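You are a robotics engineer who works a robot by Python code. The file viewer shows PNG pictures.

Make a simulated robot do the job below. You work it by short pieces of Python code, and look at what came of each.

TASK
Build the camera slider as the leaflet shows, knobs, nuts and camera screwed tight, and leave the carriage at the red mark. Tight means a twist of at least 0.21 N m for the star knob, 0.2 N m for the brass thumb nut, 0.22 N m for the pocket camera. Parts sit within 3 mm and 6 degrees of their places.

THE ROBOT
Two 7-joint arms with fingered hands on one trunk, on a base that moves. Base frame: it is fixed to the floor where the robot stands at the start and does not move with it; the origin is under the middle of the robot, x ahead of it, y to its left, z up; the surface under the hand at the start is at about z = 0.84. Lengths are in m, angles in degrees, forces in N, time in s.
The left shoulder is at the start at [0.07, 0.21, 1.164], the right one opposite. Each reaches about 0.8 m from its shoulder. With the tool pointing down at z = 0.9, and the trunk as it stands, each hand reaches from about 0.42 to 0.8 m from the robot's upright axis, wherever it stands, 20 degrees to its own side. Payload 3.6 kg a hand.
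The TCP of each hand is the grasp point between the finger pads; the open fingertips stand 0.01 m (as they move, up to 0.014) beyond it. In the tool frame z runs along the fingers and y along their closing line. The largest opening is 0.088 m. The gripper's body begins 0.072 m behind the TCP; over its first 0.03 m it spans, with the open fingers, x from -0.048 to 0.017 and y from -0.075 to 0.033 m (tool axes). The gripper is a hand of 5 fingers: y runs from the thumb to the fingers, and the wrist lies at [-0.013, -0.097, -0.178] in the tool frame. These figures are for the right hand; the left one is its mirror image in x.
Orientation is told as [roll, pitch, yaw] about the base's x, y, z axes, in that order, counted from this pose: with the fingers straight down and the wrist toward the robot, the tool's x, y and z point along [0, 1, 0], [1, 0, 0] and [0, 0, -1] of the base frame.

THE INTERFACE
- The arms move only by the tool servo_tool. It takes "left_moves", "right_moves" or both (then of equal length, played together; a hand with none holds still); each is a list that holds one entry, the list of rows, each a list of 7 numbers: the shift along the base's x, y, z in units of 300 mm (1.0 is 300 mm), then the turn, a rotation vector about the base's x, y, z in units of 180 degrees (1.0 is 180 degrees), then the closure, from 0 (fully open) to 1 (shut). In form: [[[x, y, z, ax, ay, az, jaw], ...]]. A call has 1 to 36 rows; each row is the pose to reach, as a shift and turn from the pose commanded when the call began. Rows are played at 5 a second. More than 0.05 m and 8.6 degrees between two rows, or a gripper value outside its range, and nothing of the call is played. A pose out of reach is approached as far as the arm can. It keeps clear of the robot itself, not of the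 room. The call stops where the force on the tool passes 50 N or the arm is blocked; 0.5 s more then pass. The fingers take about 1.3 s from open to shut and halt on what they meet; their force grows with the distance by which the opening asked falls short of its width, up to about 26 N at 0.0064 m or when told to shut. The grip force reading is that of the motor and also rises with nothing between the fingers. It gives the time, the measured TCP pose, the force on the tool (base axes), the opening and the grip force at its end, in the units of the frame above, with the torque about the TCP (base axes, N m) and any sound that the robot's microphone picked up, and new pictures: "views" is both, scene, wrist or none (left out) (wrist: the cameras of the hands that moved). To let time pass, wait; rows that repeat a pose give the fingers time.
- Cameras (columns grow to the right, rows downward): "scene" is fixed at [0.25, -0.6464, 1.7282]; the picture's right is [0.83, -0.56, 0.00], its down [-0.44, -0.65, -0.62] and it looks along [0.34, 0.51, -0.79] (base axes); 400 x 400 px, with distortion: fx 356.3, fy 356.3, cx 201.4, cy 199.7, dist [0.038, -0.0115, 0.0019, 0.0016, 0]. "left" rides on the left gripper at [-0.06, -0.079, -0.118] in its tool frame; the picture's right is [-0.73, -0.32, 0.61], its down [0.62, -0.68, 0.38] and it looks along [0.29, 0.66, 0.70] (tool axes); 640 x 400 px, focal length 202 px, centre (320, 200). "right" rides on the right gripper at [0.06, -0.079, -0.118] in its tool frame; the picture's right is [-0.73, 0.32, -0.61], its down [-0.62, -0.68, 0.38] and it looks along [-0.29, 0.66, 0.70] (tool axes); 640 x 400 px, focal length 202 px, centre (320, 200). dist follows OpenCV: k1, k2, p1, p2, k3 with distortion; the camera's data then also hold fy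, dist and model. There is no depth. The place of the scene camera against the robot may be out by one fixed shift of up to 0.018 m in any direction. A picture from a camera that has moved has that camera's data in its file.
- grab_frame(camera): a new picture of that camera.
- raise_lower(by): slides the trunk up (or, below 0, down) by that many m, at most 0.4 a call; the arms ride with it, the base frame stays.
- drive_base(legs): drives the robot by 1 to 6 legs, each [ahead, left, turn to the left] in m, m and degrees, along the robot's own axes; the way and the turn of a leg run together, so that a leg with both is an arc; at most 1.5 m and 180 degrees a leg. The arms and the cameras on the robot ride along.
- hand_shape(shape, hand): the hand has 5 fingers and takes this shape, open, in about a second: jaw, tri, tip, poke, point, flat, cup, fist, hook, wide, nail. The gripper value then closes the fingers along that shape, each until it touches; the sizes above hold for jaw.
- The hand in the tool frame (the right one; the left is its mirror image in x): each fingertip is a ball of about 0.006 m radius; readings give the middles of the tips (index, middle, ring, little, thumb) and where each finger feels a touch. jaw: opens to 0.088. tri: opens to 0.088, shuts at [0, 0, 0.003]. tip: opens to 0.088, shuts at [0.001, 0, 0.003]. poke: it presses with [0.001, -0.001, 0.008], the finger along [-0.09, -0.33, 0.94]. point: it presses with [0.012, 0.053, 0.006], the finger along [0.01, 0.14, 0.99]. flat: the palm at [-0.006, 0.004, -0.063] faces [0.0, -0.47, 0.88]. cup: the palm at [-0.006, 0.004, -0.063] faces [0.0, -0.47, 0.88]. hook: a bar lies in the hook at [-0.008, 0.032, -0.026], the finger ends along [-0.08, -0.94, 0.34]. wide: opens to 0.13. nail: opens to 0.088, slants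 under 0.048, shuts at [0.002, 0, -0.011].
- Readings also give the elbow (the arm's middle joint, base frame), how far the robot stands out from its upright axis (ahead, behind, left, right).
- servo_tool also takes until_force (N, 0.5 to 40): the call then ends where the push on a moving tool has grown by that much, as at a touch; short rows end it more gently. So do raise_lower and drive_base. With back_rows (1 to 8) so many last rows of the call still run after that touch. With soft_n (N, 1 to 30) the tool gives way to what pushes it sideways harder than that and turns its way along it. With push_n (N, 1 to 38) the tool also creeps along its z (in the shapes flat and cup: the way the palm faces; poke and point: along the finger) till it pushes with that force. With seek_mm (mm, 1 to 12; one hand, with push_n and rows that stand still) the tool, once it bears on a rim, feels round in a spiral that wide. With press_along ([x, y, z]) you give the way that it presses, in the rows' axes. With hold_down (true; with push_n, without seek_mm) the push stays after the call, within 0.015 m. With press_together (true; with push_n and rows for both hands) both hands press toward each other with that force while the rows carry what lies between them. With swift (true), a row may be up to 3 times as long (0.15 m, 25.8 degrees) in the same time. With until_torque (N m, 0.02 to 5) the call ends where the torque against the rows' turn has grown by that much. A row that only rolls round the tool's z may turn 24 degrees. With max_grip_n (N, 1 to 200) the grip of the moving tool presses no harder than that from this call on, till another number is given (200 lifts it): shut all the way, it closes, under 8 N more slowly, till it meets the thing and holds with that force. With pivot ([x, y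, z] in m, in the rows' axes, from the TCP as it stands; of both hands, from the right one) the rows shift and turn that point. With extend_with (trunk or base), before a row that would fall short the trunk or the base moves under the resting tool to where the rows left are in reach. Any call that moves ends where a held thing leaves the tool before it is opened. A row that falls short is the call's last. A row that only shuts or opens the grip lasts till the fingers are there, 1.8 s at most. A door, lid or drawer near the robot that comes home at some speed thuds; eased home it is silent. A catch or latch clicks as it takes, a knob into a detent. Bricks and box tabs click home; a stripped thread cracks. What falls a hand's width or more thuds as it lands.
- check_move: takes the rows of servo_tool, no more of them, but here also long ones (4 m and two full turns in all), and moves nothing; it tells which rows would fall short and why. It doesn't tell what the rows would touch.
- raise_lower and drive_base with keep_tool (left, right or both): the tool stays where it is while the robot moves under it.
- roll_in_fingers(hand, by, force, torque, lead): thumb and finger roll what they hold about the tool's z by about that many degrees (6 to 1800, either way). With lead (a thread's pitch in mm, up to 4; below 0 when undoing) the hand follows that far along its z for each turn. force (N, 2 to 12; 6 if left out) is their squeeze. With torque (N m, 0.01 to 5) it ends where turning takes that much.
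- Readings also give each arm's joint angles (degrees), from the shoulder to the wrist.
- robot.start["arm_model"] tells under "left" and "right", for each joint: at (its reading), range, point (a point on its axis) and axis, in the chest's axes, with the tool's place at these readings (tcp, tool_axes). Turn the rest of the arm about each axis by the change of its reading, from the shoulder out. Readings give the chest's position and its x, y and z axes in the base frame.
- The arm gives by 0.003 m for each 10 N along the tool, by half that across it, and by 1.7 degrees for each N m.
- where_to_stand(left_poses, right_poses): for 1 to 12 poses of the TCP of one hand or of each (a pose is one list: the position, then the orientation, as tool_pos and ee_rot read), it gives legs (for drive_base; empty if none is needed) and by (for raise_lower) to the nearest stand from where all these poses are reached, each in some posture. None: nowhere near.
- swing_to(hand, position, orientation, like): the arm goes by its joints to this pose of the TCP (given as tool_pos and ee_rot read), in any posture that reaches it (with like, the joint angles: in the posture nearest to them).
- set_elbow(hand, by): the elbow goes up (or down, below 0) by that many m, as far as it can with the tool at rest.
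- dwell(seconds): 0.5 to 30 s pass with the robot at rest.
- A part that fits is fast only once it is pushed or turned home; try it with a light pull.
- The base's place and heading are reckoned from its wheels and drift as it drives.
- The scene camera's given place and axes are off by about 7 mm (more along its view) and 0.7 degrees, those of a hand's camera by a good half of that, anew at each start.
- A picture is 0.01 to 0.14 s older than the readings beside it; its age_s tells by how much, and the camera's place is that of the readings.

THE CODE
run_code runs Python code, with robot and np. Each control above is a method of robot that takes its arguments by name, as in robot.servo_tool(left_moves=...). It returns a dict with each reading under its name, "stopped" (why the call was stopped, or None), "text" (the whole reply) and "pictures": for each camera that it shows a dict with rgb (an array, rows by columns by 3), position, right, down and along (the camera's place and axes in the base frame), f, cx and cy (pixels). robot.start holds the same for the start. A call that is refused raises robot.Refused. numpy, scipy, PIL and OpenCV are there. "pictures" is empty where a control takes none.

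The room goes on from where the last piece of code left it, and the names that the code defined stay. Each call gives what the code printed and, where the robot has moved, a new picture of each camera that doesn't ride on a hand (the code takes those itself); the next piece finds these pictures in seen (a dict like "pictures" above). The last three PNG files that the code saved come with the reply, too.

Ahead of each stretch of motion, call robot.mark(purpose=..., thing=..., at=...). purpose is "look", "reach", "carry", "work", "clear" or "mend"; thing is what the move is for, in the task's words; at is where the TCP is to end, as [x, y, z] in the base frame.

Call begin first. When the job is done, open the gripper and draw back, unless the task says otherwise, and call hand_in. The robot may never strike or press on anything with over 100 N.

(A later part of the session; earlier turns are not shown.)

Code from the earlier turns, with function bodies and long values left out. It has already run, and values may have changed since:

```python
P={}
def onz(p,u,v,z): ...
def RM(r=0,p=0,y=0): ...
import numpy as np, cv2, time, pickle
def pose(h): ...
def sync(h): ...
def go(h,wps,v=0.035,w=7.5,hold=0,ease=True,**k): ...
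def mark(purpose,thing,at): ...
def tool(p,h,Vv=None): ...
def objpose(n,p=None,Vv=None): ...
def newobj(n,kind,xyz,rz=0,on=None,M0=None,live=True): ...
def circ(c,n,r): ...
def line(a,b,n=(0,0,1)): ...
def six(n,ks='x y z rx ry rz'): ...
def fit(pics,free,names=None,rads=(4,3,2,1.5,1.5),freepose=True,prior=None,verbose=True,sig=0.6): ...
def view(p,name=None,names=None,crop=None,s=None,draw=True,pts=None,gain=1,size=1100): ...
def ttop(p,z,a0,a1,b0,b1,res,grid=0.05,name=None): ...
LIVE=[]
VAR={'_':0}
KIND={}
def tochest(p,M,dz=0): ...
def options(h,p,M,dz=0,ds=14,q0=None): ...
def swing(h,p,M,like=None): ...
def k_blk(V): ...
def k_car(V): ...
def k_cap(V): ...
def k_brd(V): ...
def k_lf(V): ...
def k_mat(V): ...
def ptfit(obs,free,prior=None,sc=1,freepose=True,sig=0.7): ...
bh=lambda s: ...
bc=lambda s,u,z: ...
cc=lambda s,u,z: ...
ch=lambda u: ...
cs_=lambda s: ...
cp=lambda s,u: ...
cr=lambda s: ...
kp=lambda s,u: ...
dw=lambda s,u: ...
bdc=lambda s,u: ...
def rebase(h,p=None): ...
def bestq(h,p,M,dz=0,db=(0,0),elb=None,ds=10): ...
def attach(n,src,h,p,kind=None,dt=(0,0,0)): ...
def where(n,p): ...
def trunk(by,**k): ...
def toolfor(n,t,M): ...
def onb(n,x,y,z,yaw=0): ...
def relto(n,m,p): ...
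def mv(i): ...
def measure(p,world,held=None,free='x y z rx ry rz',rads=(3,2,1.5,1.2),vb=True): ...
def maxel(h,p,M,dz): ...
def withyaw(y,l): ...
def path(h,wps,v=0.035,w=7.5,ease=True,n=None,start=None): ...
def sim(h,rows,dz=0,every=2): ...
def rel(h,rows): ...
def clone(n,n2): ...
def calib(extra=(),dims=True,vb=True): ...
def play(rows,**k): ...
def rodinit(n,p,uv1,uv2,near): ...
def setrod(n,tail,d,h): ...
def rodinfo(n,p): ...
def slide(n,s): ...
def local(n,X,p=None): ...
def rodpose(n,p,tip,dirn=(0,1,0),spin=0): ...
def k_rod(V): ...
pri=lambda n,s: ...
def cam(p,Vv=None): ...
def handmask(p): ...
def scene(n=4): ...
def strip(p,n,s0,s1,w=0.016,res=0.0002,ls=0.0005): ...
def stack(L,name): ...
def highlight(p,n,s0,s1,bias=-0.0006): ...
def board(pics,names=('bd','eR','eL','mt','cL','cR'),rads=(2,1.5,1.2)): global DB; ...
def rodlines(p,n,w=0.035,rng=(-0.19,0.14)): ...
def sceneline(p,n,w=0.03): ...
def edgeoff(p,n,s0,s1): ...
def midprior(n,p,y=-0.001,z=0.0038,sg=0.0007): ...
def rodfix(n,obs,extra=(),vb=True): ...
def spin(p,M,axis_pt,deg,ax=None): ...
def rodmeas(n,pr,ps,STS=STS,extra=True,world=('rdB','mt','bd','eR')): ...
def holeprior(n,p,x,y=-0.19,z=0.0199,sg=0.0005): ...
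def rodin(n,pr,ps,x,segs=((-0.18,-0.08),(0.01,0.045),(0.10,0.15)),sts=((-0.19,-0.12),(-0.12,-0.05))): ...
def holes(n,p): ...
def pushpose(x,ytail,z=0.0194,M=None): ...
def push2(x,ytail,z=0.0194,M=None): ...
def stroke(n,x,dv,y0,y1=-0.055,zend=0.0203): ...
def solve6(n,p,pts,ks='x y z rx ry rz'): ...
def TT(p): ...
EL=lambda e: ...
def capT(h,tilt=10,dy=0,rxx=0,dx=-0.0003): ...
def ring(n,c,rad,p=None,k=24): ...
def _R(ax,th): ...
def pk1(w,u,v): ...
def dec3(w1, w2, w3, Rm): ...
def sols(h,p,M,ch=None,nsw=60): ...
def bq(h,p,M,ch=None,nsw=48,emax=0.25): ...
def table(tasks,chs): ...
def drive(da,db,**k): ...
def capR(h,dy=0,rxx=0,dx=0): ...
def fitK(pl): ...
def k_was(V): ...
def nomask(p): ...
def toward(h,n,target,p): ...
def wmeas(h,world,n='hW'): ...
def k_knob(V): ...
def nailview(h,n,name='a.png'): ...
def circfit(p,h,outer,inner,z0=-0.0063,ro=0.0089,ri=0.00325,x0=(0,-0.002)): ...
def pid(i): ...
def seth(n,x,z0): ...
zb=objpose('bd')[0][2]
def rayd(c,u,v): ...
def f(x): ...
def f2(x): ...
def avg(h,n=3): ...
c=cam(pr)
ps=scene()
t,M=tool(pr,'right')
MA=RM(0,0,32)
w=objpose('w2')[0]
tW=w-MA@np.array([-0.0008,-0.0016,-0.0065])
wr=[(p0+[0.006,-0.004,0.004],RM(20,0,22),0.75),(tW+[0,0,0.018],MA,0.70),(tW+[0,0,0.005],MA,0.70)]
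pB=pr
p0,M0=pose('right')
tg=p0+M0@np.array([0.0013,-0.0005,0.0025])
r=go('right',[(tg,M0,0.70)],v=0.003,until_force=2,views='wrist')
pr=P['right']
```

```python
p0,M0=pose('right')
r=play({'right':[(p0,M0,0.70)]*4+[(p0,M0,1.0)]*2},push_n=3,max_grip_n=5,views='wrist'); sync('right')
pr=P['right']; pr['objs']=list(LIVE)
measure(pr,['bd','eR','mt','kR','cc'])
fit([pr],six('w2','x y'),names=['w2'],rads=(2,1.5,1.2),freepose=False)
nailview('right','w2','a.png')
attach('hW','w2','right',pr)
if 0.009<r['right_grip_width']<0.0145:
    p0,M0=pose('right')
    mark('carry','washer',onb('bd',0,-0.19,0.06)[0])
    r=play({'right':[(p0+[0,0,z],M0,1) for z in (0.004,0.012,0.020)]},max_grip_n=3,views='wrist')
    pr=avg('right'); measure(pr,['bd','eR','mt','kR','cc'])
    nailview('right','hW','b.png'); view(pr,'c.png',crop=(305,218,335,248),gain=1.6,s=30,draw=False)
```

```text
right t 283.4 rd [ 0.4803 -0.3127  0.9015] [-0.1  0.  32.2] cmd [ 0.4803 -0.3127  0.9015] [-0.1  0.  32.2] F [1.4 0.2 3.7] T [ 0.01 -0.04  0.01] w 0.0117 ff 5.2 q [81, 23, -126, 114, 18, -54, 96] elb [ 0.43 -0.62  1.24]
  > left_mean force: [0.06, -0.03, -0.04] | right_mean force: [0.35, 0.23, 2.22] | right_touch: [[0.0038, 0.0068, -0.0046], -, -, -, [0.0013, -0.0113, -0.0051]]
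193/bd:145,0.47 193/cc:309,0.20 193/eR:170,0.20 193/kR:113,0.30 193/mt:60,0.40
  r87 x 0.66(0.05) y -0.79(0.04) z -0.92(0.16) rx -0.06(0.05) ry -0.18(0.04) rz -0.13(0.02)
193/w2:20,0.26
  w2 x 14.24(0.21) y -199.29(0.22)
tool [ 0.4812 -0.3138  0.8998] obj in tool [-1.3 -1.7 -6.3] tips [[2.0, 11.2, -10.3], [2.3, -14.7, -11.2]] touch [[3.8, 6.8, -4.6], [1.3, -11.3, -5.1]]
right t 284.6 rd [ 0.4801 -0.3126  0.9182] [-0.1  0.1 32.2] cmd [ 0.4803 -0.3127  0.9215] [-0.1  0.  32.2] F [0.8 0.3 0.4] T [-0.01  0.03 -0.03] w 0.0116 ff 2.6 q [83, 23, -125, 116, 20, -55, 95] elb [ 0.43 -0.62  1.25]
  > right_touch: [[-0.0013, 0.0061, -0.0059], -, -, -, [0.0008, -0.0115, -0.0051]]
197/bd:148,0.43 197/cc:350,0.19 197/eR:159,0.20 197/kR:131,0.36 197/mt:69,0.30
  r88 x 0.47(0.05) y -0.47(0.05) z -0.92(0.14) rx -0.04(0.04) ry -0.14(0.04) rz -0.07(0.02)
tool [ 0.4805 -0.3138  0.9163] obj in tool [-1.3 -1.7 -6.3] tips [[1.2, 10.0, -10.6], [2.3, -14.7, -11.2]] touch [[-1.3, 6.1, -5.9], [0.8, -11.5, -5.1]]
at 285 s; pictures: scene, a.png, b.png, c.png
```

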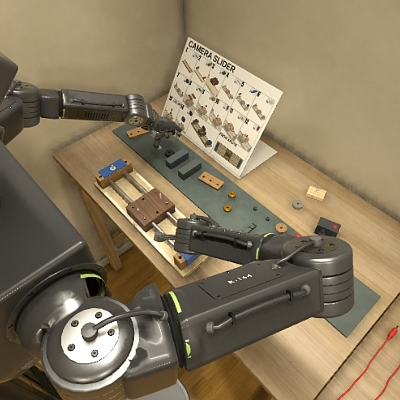

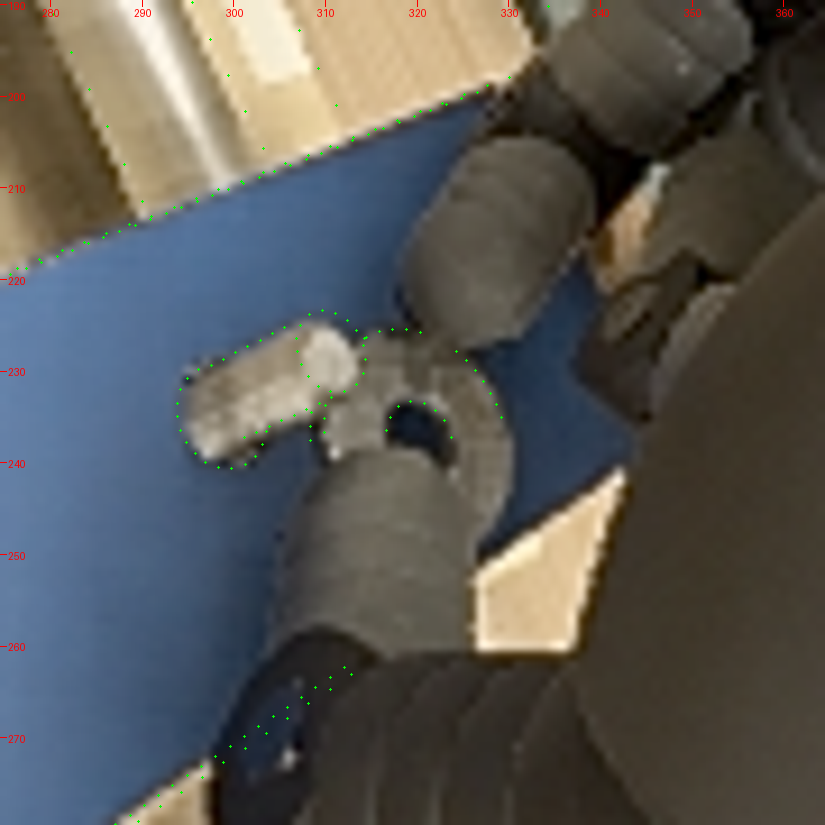

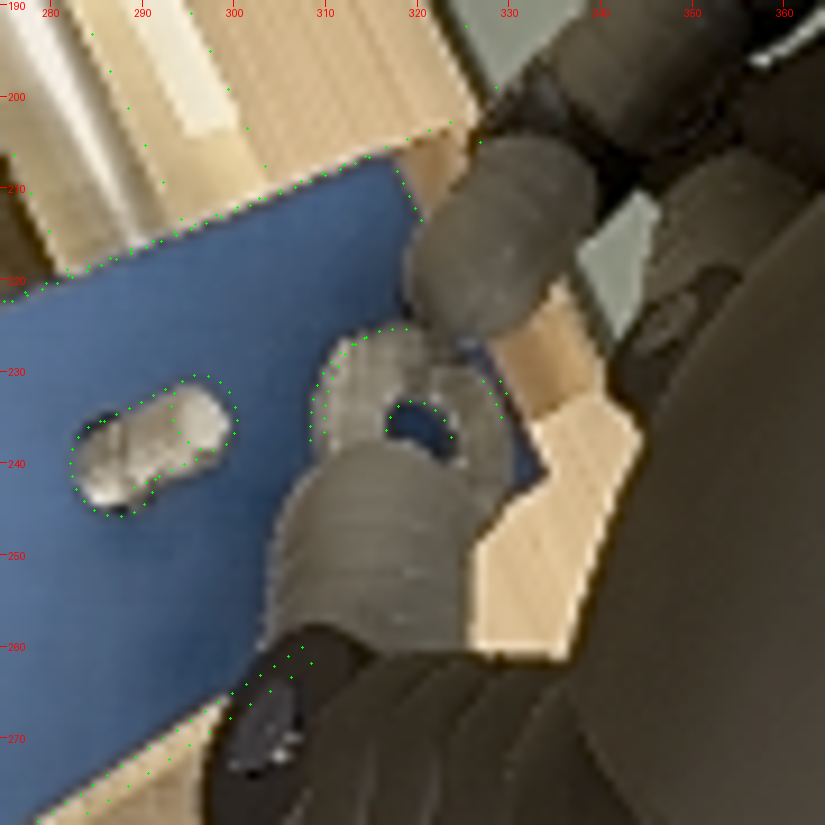

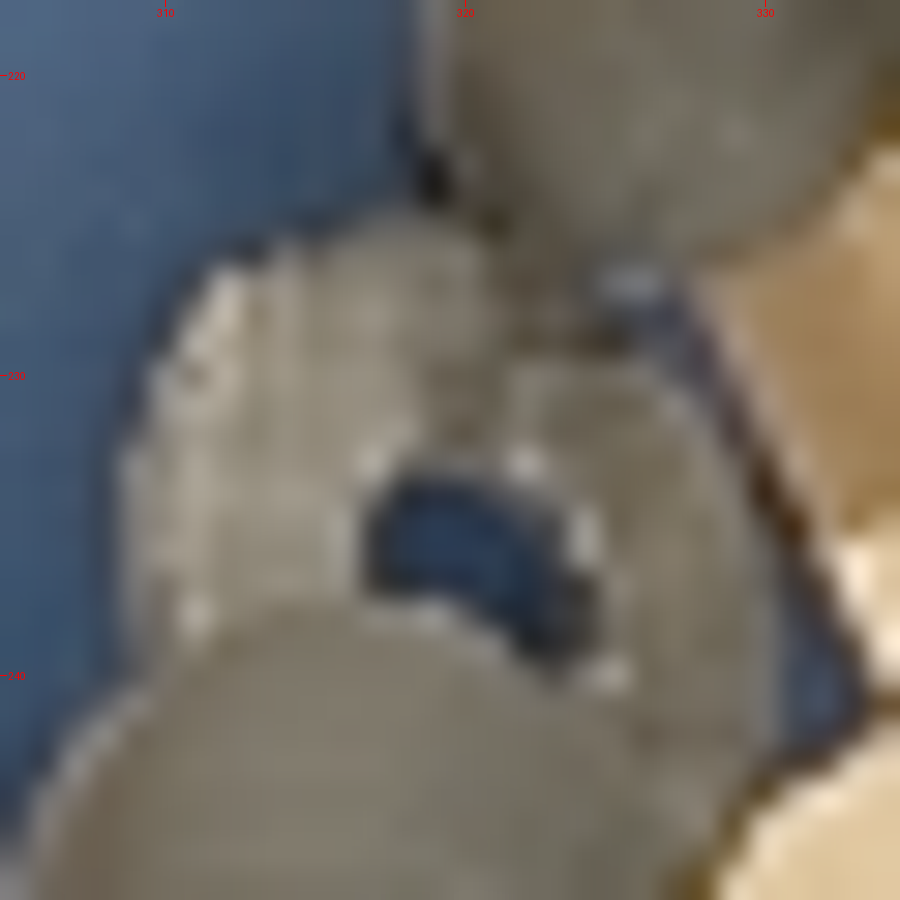

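```python
fit([pr],six('hW','x y'),names=['hW'],rads=(1.2,1.0),freepose=False)
relto('hW','bd',pr)
STUD_R=(-0.0007,-0.1904)
d=toward('right','hW',onb('bd',*STUD_R,0.0615)[0],pr); print(d)
p0,M0=pose('right')
r=go('right',[(p0+d*0.5+[0,0,0.0012],M0,1),(p0+d+[0,0,0.0005],M0,1)],v=0.005,views='wrist')
pr=avg('right'); measure(pr,['bd','eR','mt','kR','cc'],vb=False)
fit([pr],six('hW','x y'),names=['hW'],rads=(1.2,1.0),freepose=False)
relto('hW','bd',pr)
nailview('right','hW','b.png'); view(pr,'c.png',crop=(305,218,335,248),gain=1.6,s=30,pts=ring('bd',(*STUD_R,0.057),0.0022));
```

```text
197/hW:23,0.25
  hW x -1.18(0.15) y -1.32(0.24)
hW in bd [  13.82 -198.93   61.24] [-0.06  0.06  0.01]
[-0.01454479  0.00848855  0.0002571 ]
right t 286.2 rd [ 0.466  -0.3031  0.92  ] [-0.1  0.1 32.2] cmd [ 0.4657 -0.3042  0.9223] [-0.1  0.  32.2] F [0.5 0.3 0.4] T [-0.01  0.   -0.05] w 0.0116 ff 3.0 q [82, 22, -124, 118, 20, -59, 96] elb [ 0.43 -0.61  1.25]
  > right_touch: [[-0.0012, 0.006, -0.0059], -, -, -, [-0.0002, -0.0113, -0.005]]
201/hW:26,0.17
  hW x -1.12(0.14) y -1.25(0.24)
hW in bd [  -0.97 -189.08   62.97] [0.01 0.08 0.05]
tool [ 0.4656 -0.304   0.918 ] obj in tool [-1.1 -1.2 -6.3] tips [[1.2, 10.0, -10.6], [2.3, -14.7, -11.2]] touch [[-1.2, 6.0, -5.9], [-0.2, -11.3, -5.0]]
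at 286 s; pictures: scene, b.png, c.png
```

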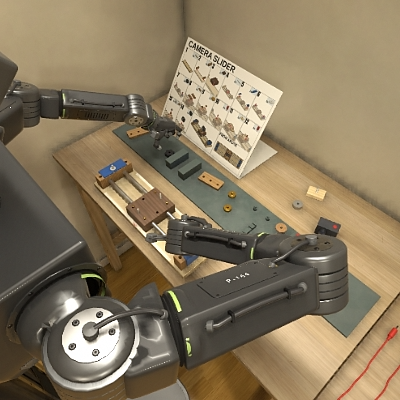

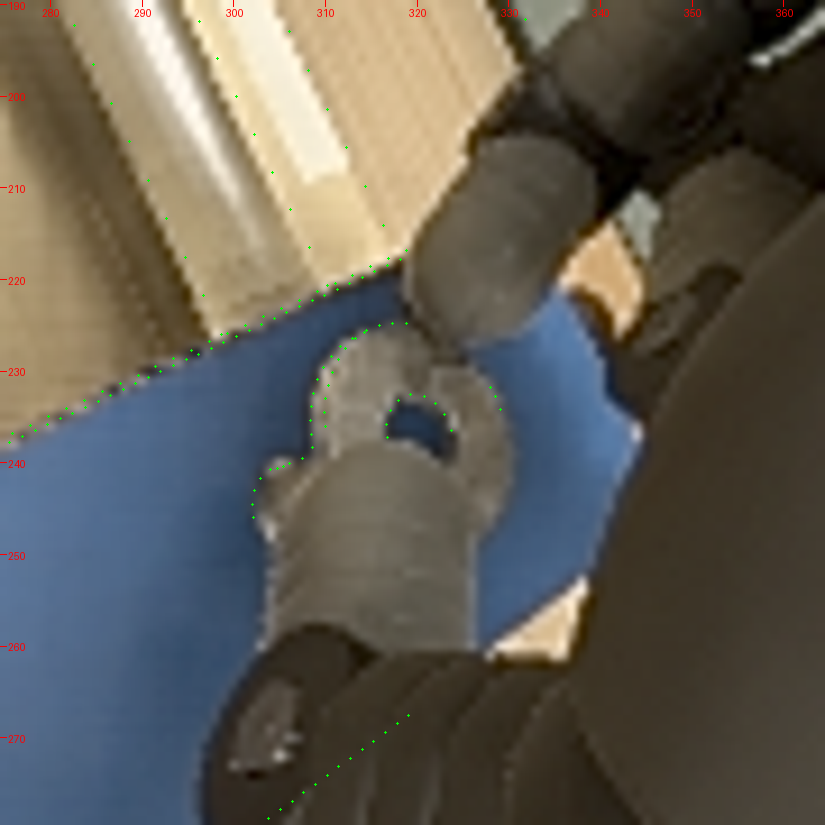

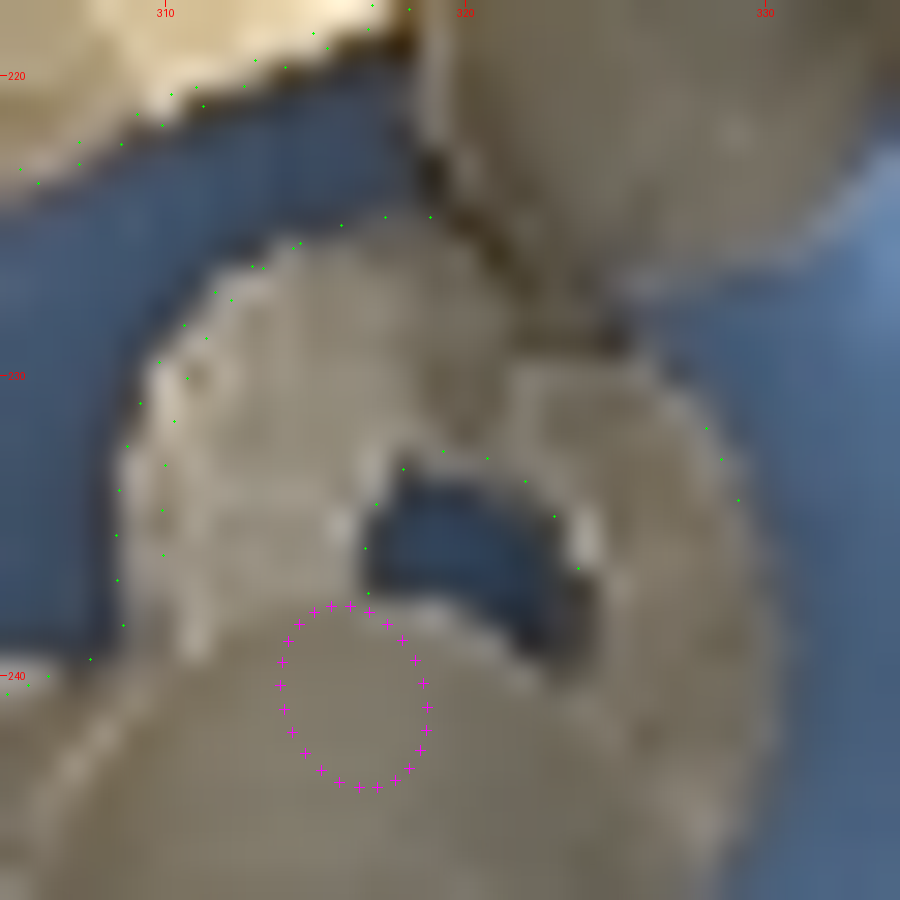

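```python
VAR['hW.x'],VAR['hW.y']=-0.0013,-0.00165
d=toward('right','hW',onb('bd',*STUD_R,0.0603)[0],pr); print(d)
p0,M0=pose('right')
r=go('right',[(p0+d,M0,1)],v=0.002,views='wrist')
pr=avg('right'); measure(pr,['bd','eR','mt','kR','cc'],vb=False)
relto('hW','bd',pr)
nailview('right','hW','b.png'); view(pr,'c.png',crop=(305,218,335,248),gain=1.6,s=30,pts=ring('bd',(*STUD_R,0.057),0.0022));
```

```text
[ 0.00052252 -0.00095622 -0.00266787]
right t 286.9 rd [ 0.4651 -0.3053  0.9184] [-0.2  0.1 32.2] cmd [ 0.4663 -0.3052  0.9196] [-0.1  0.  32.2] F [-0.3 -0.9  0.5] T [ 0.02 -0.    0.  ] w 0.0116 ff 2.8 q [81, 22, -125, 118, 20, -58, 96] elb [ 0.43 -0.61  1.25]
  > right_touch: [[-0.0014, 0.0059, -0.0057], -, -, -, [0.0, -0.0112, -0.0051]]
hW in bd [  -0.44 -190.87   61.46] [-0.04  0.05  0.04]
tool [ 0.4664 -0.3055  0.9165] obj in tool [-1.3 -1.7 -6.3] tips [[1.2, 10.0, -10.6], [2.3, -14.7, -11.2]] touch [[-1.4, 5.9, -5.7], [0.0, -11.2, -5.1]]
at 287 s; pictures: scene, b.png, c.png
```

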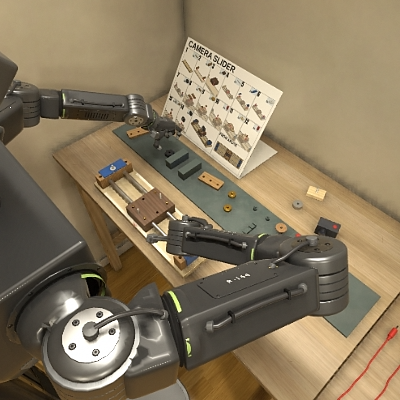

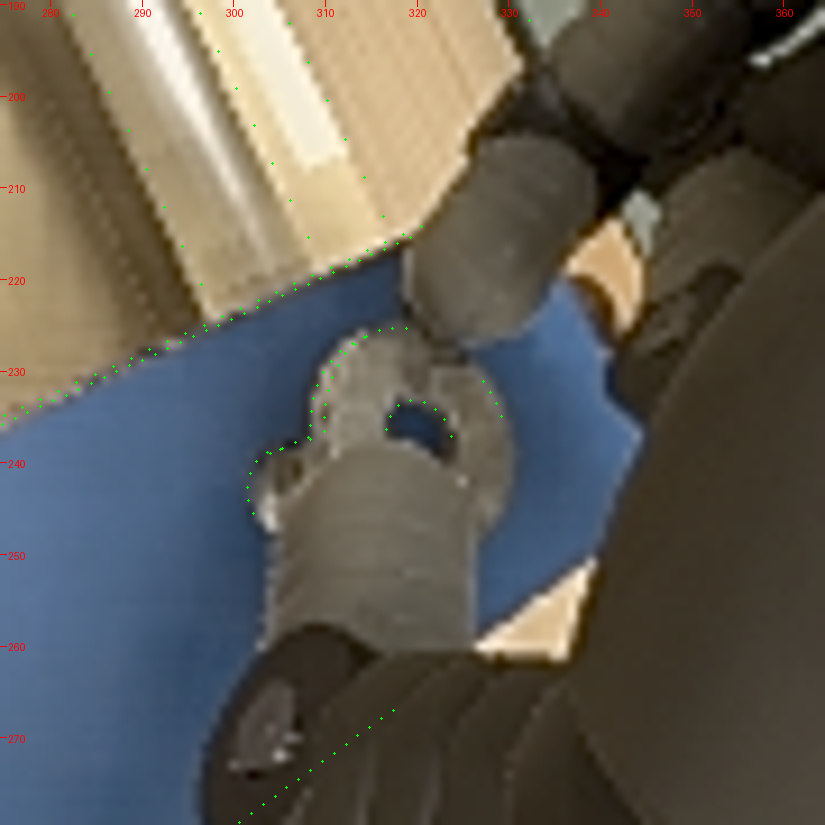

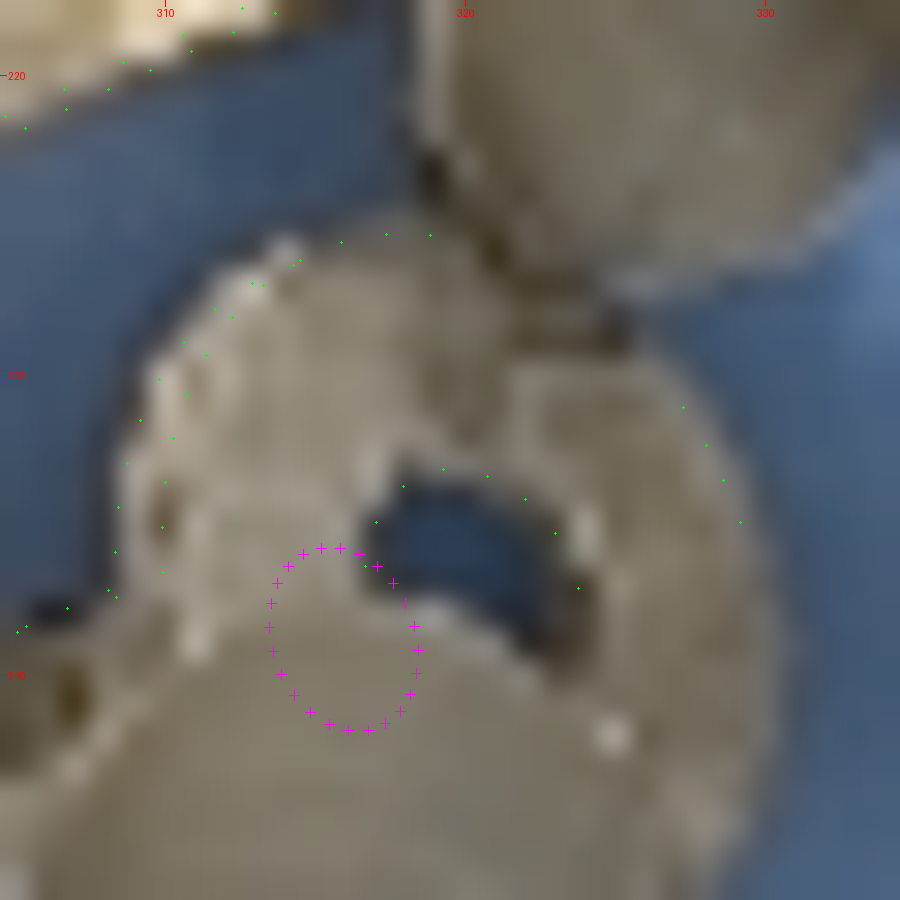

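```python
p0,M0=pose('right')
r=go('right',[(p0+[-0.0006,0.0005,-0.0021],M0,1)],v=0.002,views='wrist')
pr=avg('right'); measure(pr,['bd','eR','mt','kR','cc'],vb=False)
relto('hW','bd',pr)
view(pr,'c.png',crop=(305,218,335,248),gain=1.6,s=30,pts=ring('bd',(*STUD_R,0.057),0.0022));
view(pr,'b.png',crop=(305,218,335,248),gain=1.6,s=30,draw=False);
```

```text
right t 287.6 rd [ 0.4671 -0.3036  0.9157] [-0.2  0.1 32.2] cmd [ 0.4657 -0.3047  0.9175] [-0.1  0.  32.2] F [ 0.9  0.1 -0.2] T [-0.03 -0.02 -0.01] w 0.0116 ff 3.1 q [82, 22, -125, 118, 19, -58, 96] elb [ 0.43 -0.62  1.25]
  > right_touch: [[-0.0013, 0.0059, -0.006], -, -, -, [0.0001, -0.0105, -0.0049]]
hW in bd [  -0.22 -191.61   59.18] [-0.09  0.05  0.03]
at 288 s; pictures: scene, c.png, b.png
```

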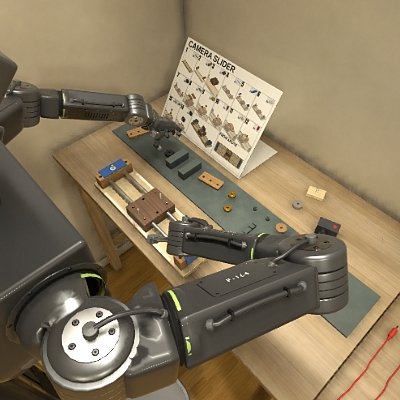

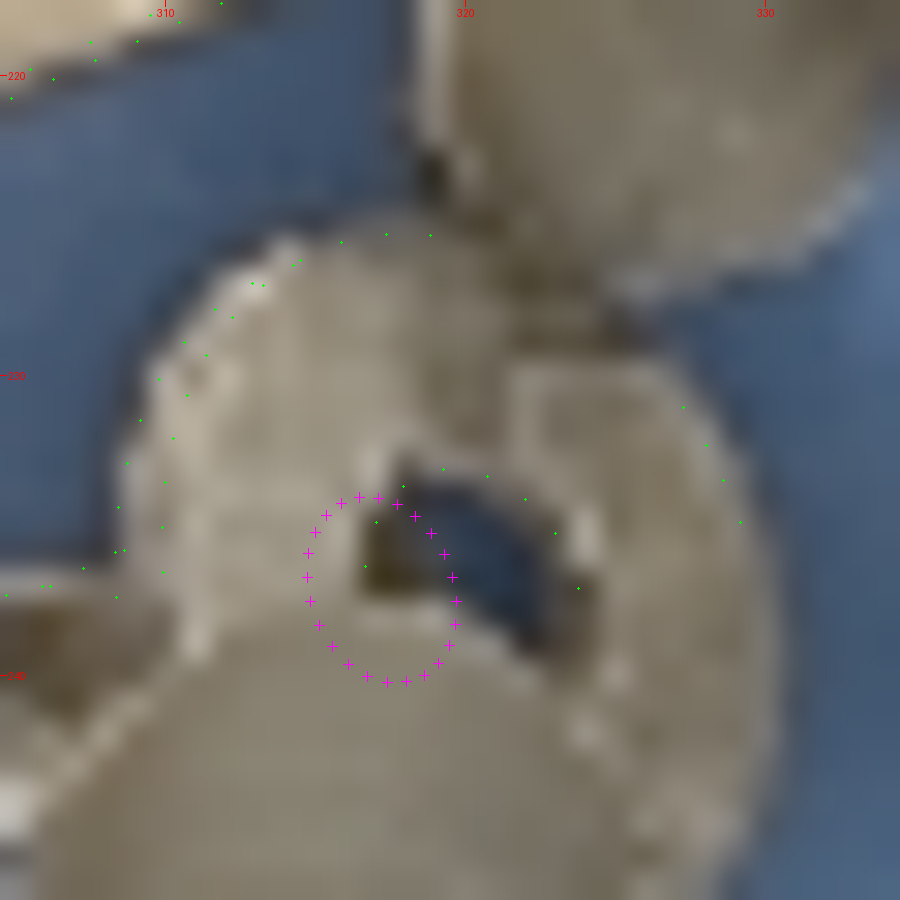

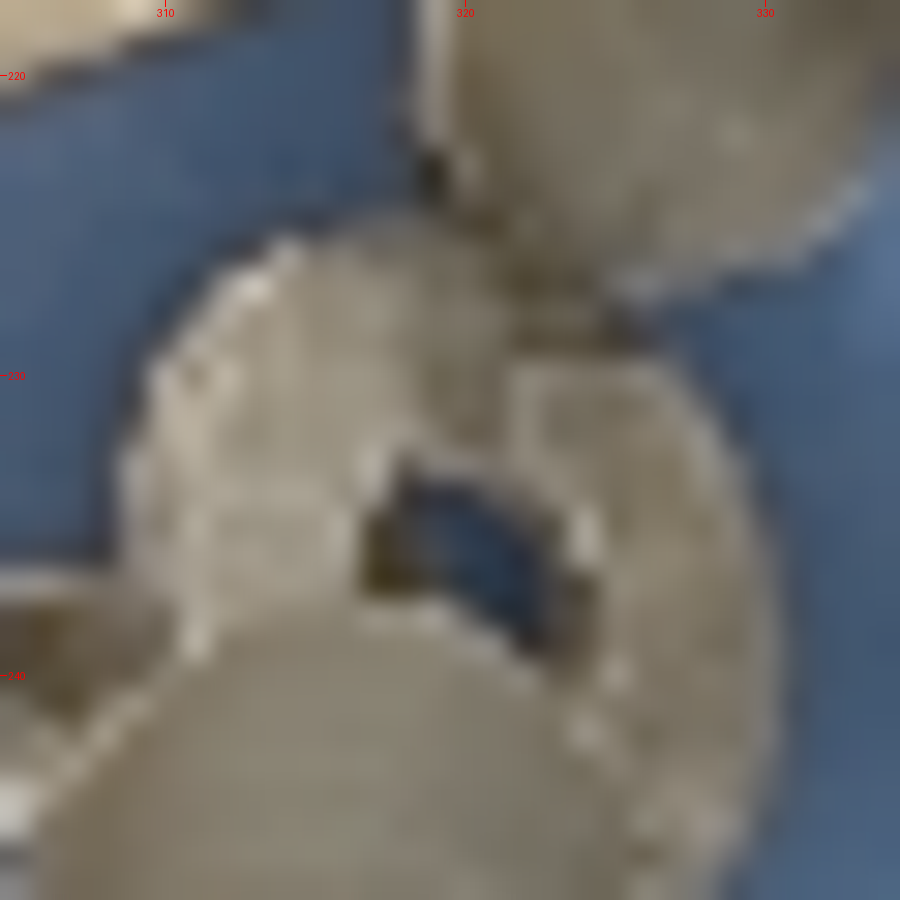

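```python
p0,M0=pose('right')
r=play({'right':[(p0+[-0.0008,0.0010,0.0002],M0,1)]},views='wrist')
pr=avg('right'); measure(pr,['bd','eR','mt','kR','cc'],vb=False)
relto('hW','bd',pr)
view(pr,'c.png',crop=(305,218,335,248),gain=1.6,s=30,pts=ring('bd',(*STUD_R,0.057),0.0022));
```

```text
right t 288.0 rd [ 0.4653 -0.3017  0.9166] [-0.2  0.1 32.2] cmd [ 0.4649 -0.3037  0.9177] [-0.1  0.  32.2] F [-0.2  0.2  0.5] T [ 0.01  0.01 -0.01] w 0.0116 ff 3.1 q [82, 22, -125, 118, 19, -58, 97] elb [ 0.43 -0.61  1.25]
  > right_touch: [[-0.0015, 0.0065, -0.0057], -, -, -, [0.0, -0.0104, -0.0049]]
hW in bd [  -1.18 -190.17   59.7 ] [-0.11  0.05  0.02]
at 288 s; pictures: scene, c.png
```

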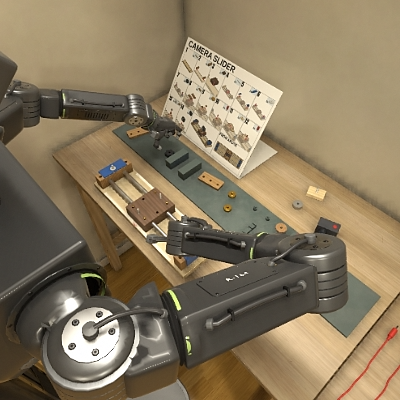

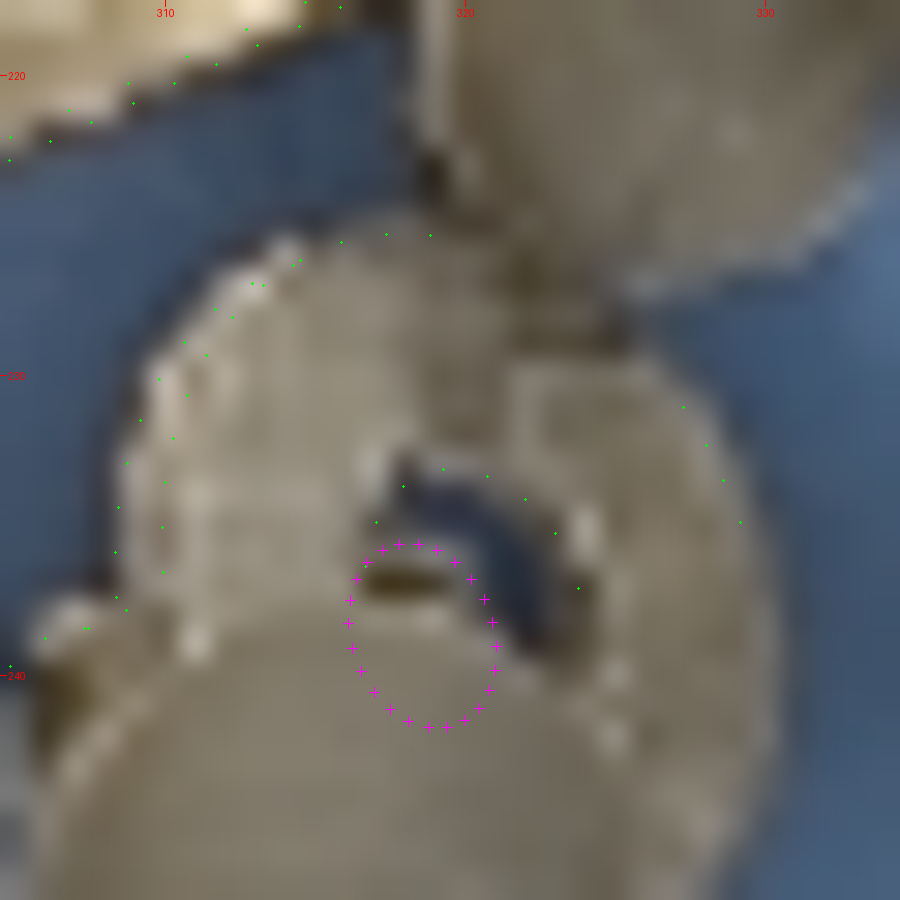

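```python
p0,M0=pose('right')
r=go('right',[(p0+[0,0.0002,-0.003],M0,1),(p0+[0,0.0003,-0.009],M0,1)],v=0.002,until_force=2.5,views='wrist',ease=False)
print(r['stopped'])
pr=avg('right'); measure(pr,['bd','eR','mt','kR','cc'],vb=False)
relto('hW','bd',pr)
nailview('right','hW','b.png');
```

```text
right t 289.8 rd [ 0.4657 -0.3026  0.9085] [-0.2  0.1 32.2] cmd [ 0.4657 -0.3026  0.9085] [-0.2  0.1 32.2] F [-0.4  0.4  0.1] T [ 0.03 -0.02  0.  ] w 0.0117 ff 2.7 q [80, 21, -125, 116, 18, -58, 96] elb [ 0.43 -0.61  1.24]
STOPPED: stopped in row 5 (right hand): the force on the tool changed by as much as was asked; the commanded pose now lies on the row's line, as far along as the tool got
  > right_touch: [[0.0012, 0.0064, -0.0081], -, -, -, [0.0006, -0.0102, -0.0068]] | stopped in row 5 (right hand): the force on the tool changed by as much as was asked; the commanded pose now lies on the row's line, as far along as the tool got
stopped in row 5 (right hand): the force on the tool changed by as much as was asked; the commanded pose now lies on the row's line, as far along as the tool got
hW in bd [  -0.95 -189.34   51.16] [-0.1   0.04  0.02]
tool [ 0.4659 -0.304   0.9062] obj in tool [-1.3 -1.6 -6.3] tips [[3.2, 9.6, -10.6], [1.9, -14.3, -12.1]] touch [[1.2, 6.4, -8.1], [0.6, -10.2, -6.8]]
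at 290 s; pictures: scene, b.png
```

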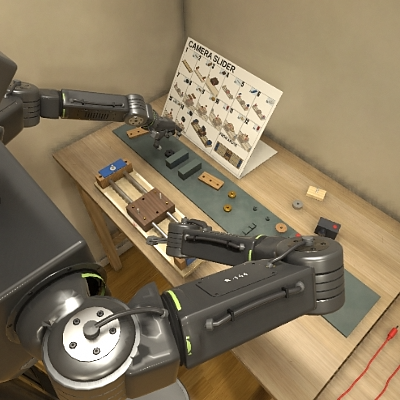

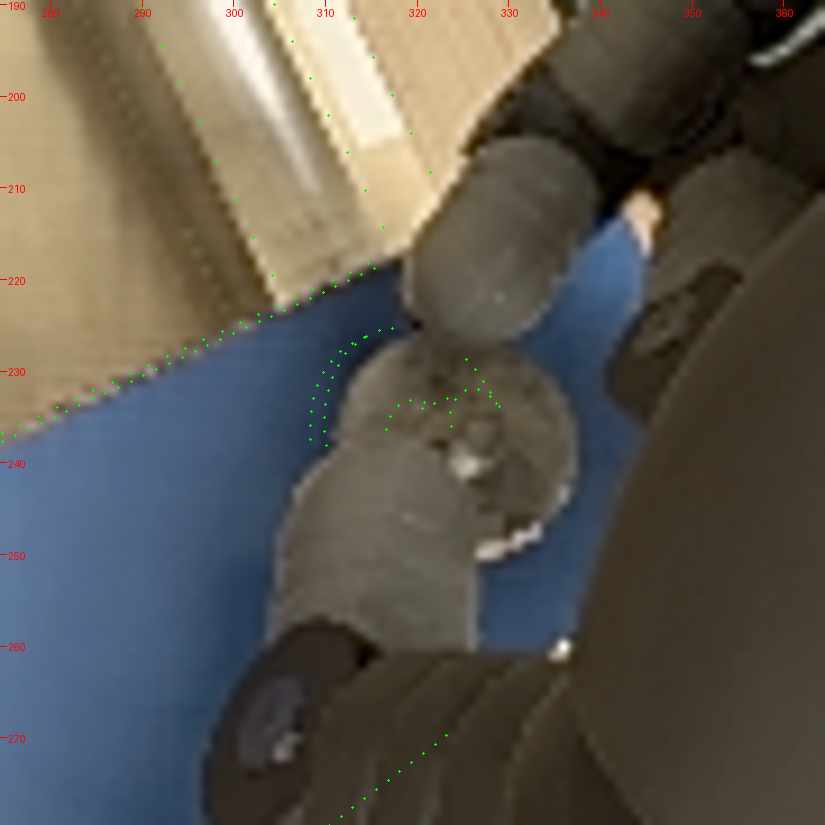

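```python
view(pr,'b.png',crop=(308,220,342,254),gain=2.2,s=28,draw=False);
view(pr,'c.png',crop=(308,220,342,254),gain=2.2,s=28,draw=False,pts=np.vstack([ring('bd',(*STUD_R,0.057),0.0022),ring('bd',(*STUD_R,0.056),0.003)]));
tt,Mt=tool(pr,'right'); print('tip in tool',np.round(Mt.T@(onb('bd',*STUD_R,0.057)[0]-tt)*1000,2))
```

```text
tip in tool [ -2.36  -2.   -12.18]
at 290 s; pictures: b.png, c.png
```

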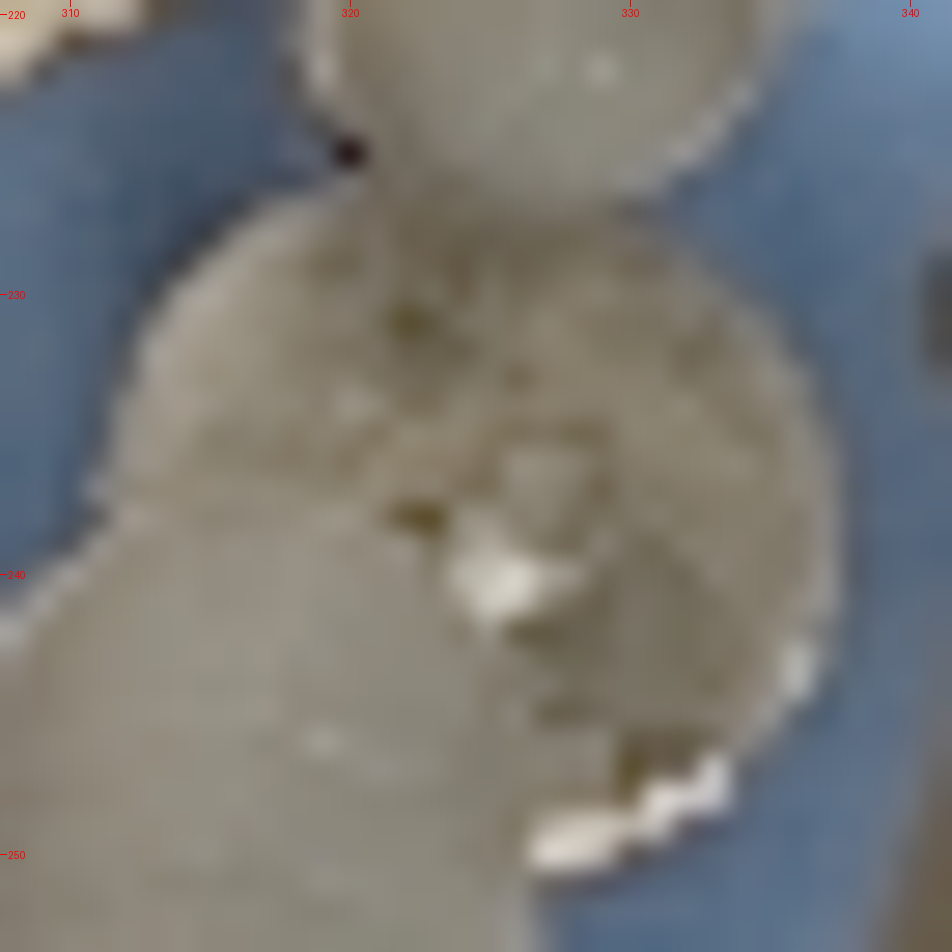

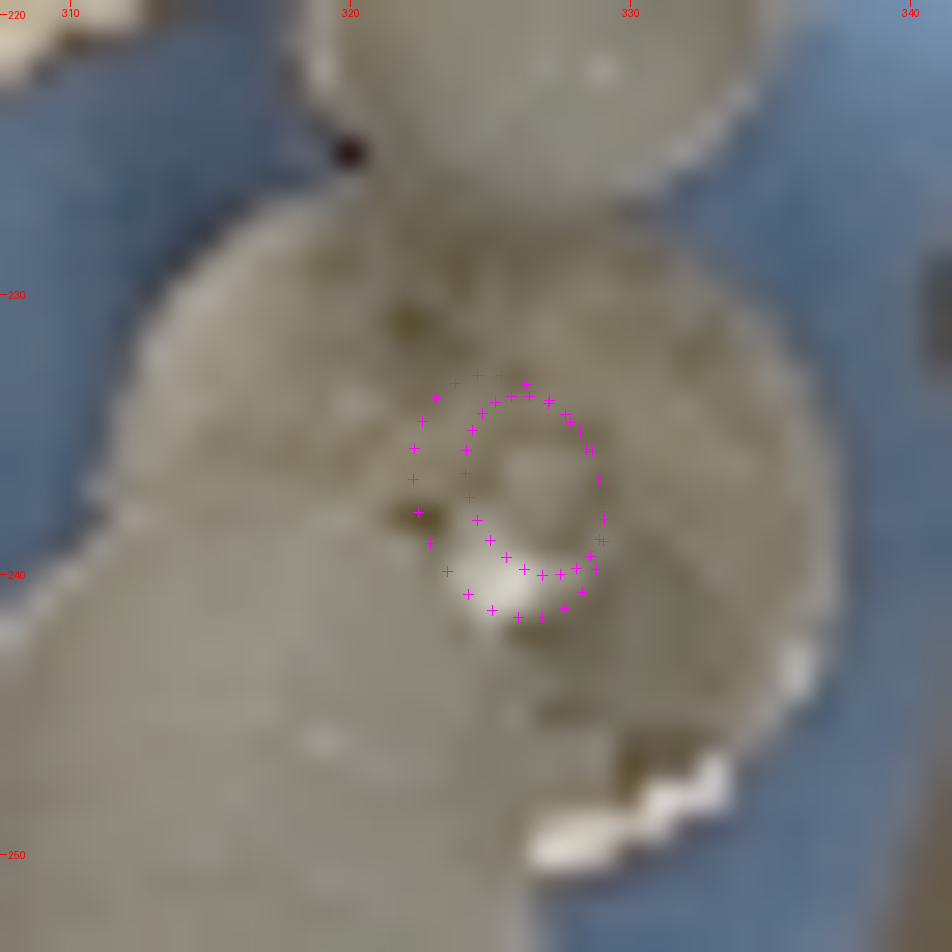

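```python
outer=[(311.3,236),(313.5,230),(318,226.5),(331,227.5),(336,232.5),(337.4,239),(335.5,245),(331,248.8),(327,250.3)]
for z0 in (-0.009,-0.010,-0.011,-0.012): xb=circfit(pr,'right',outer,[],z0=z0)
```

```text
[ -2.69  -1.25 -15.37 -28.36] [ 0.18  0.24  0.07 -0.1   0.18  0.18  0.2   0.    0.07 -0.31 -0.09]
[ -2.13  -1.94 -12.92 -28.81] [ 0.1   0.17  0.04 -0.08  0.15  0.1   0.12 -0.03  0.08 -0.26 -0.09]
[ -1.56  -2.64 -10.66 -29.25] [ 0.02  0.09  0.01 -0.05  0.11  0.01  0.04 -0.06  0.09 -0.21 -0.09]
[ -0.99  -3.34  -8.57 -29.69] [-0.06  0.02 -0.01 -0.02  0.08 -0.07 -0.03 -0.08  0.11 -0.17 -0.09]
at 290 s; pictures: none, as the robot has not moved
```

```python
mark('clear','washer',pose('right')[0])
p0,M0=pose('right')
r=play({'right':[(p0,M0,0.82),(p0,M0,0.76),(p0,M0,0.68)]},views='wrist')
LIVE.remove('hW'); newobj('wR','was',(*STUD_R,0.0447),on='bd')
pr=avg('right'); measure(pr,['bd','eR','mt','kR','cc'],vb=False)
view(pr,'b.png',crop=(285,200,355,270),gain=1.6,s=14);
```

```text
right t 291.4 rd [ 0.4657 -0.3034  0.907 ] [-0.1  0.1 32.2] cmd [ 0.4657 -0.3026  0.9085] [-0.2  0.1 32.2] F [-0.7 -0.3 -0.5] T [-0.01  0.03  0.01] w 0.0285 ff 0.1 q [80, 21, -126, 116, 18, -58, 96] elb [ 0.43 -0.61  1.24]
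  > left_mean force: [-0.16, 0.06, -0.1] | right_mean force: [-0.11, 0.02, 0.05]
at 291 s; pictures: scene, b.png
```

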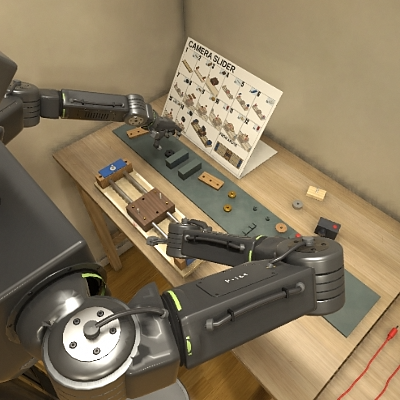

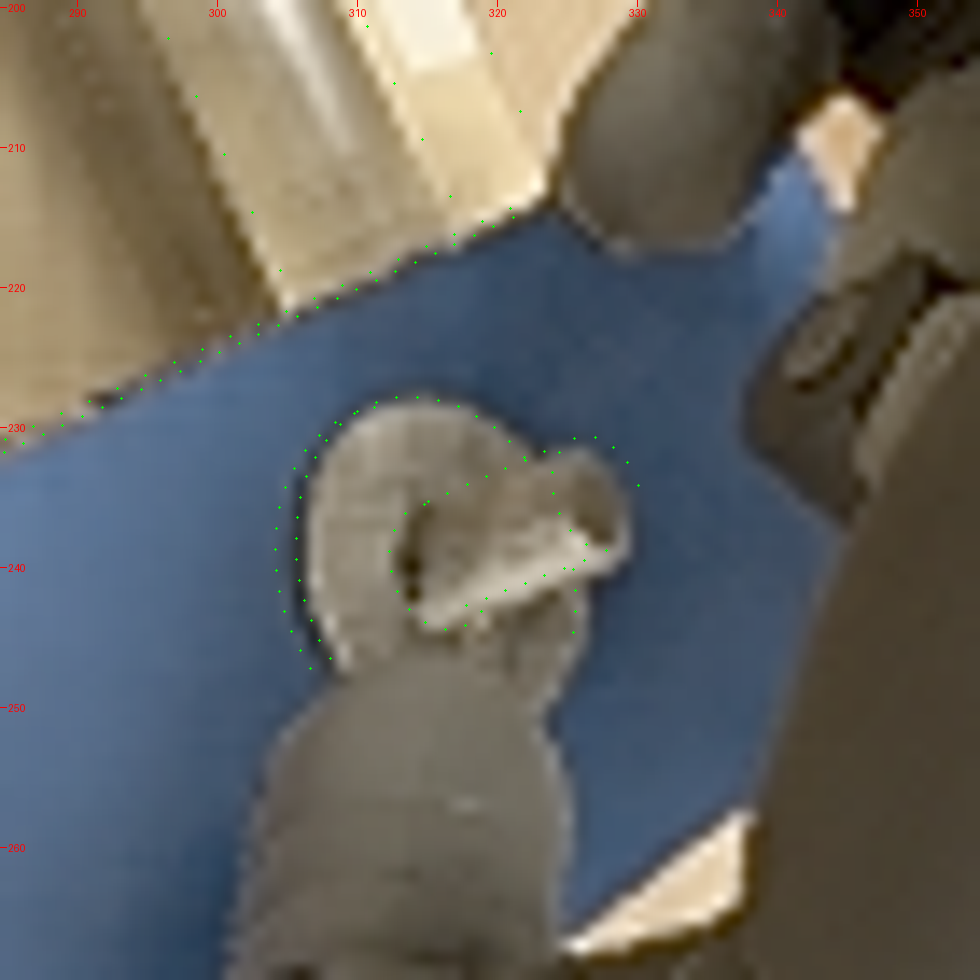

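```python
def k_knob(V):
    r0=V.get('kn.r',0.0146); a=V.get('kn.a',0.0014); h=V.get('kn.h',0.011)
    th=np.linspace(0,2*np.pi,36,endpoint=False); rr=r0+a*np.cos(6*th)
    Q=np.stack([rr*np.cos(th),rr*np.sin(th),0*th],1)
    return [circ((0,0,0),(0,0,1),V.get('kn.ri',0.0032))]+[line(Q[i],Q[(i+1)%36],(0,0,1)) for i in range(36)]
KIND['knob']=k_knob
VAR.update({'kn.r':0.0146,'kn.a':0.0014,'kn.ri':0.0032})
newobj('n1','knob',(0.665,0.0435,0.8645),90)
pl=avg('left'); measure(pl,['mt'],free='x z rx rz')
q=dict(pl); q['rgb']=np.clip(pl['rgb'].astype(float)*2.2,0,255).astype(np.uint8)
ttop(q,0.8645,0.64,0.69,0.018,0.068,0.0001,grid=0.01,name='a.png')
view(pl,'b.png',crop=(322,225,378,280),gain=2,s=16)
q=dict(pid(105)); q['rgb']=np.clip(q['rgb'].astype(float)*2.2,0,255).astype(np.uint8)
ttop(q,0.8645,0.68,0.735,-0.595,-0.54,0.0001,grid=0.01,name='c.png'); print(q['hand'])
```

```text
224/mt:138,0.09
  l78 x -0.57(0.14) y -0.20(0.66) z -0.04(0.23) rx -0.05(0.06) ry -0.00(0.10) rz -0.02(0.05)
right
at 291 s; pictures: a.png, b.png, c.png
```

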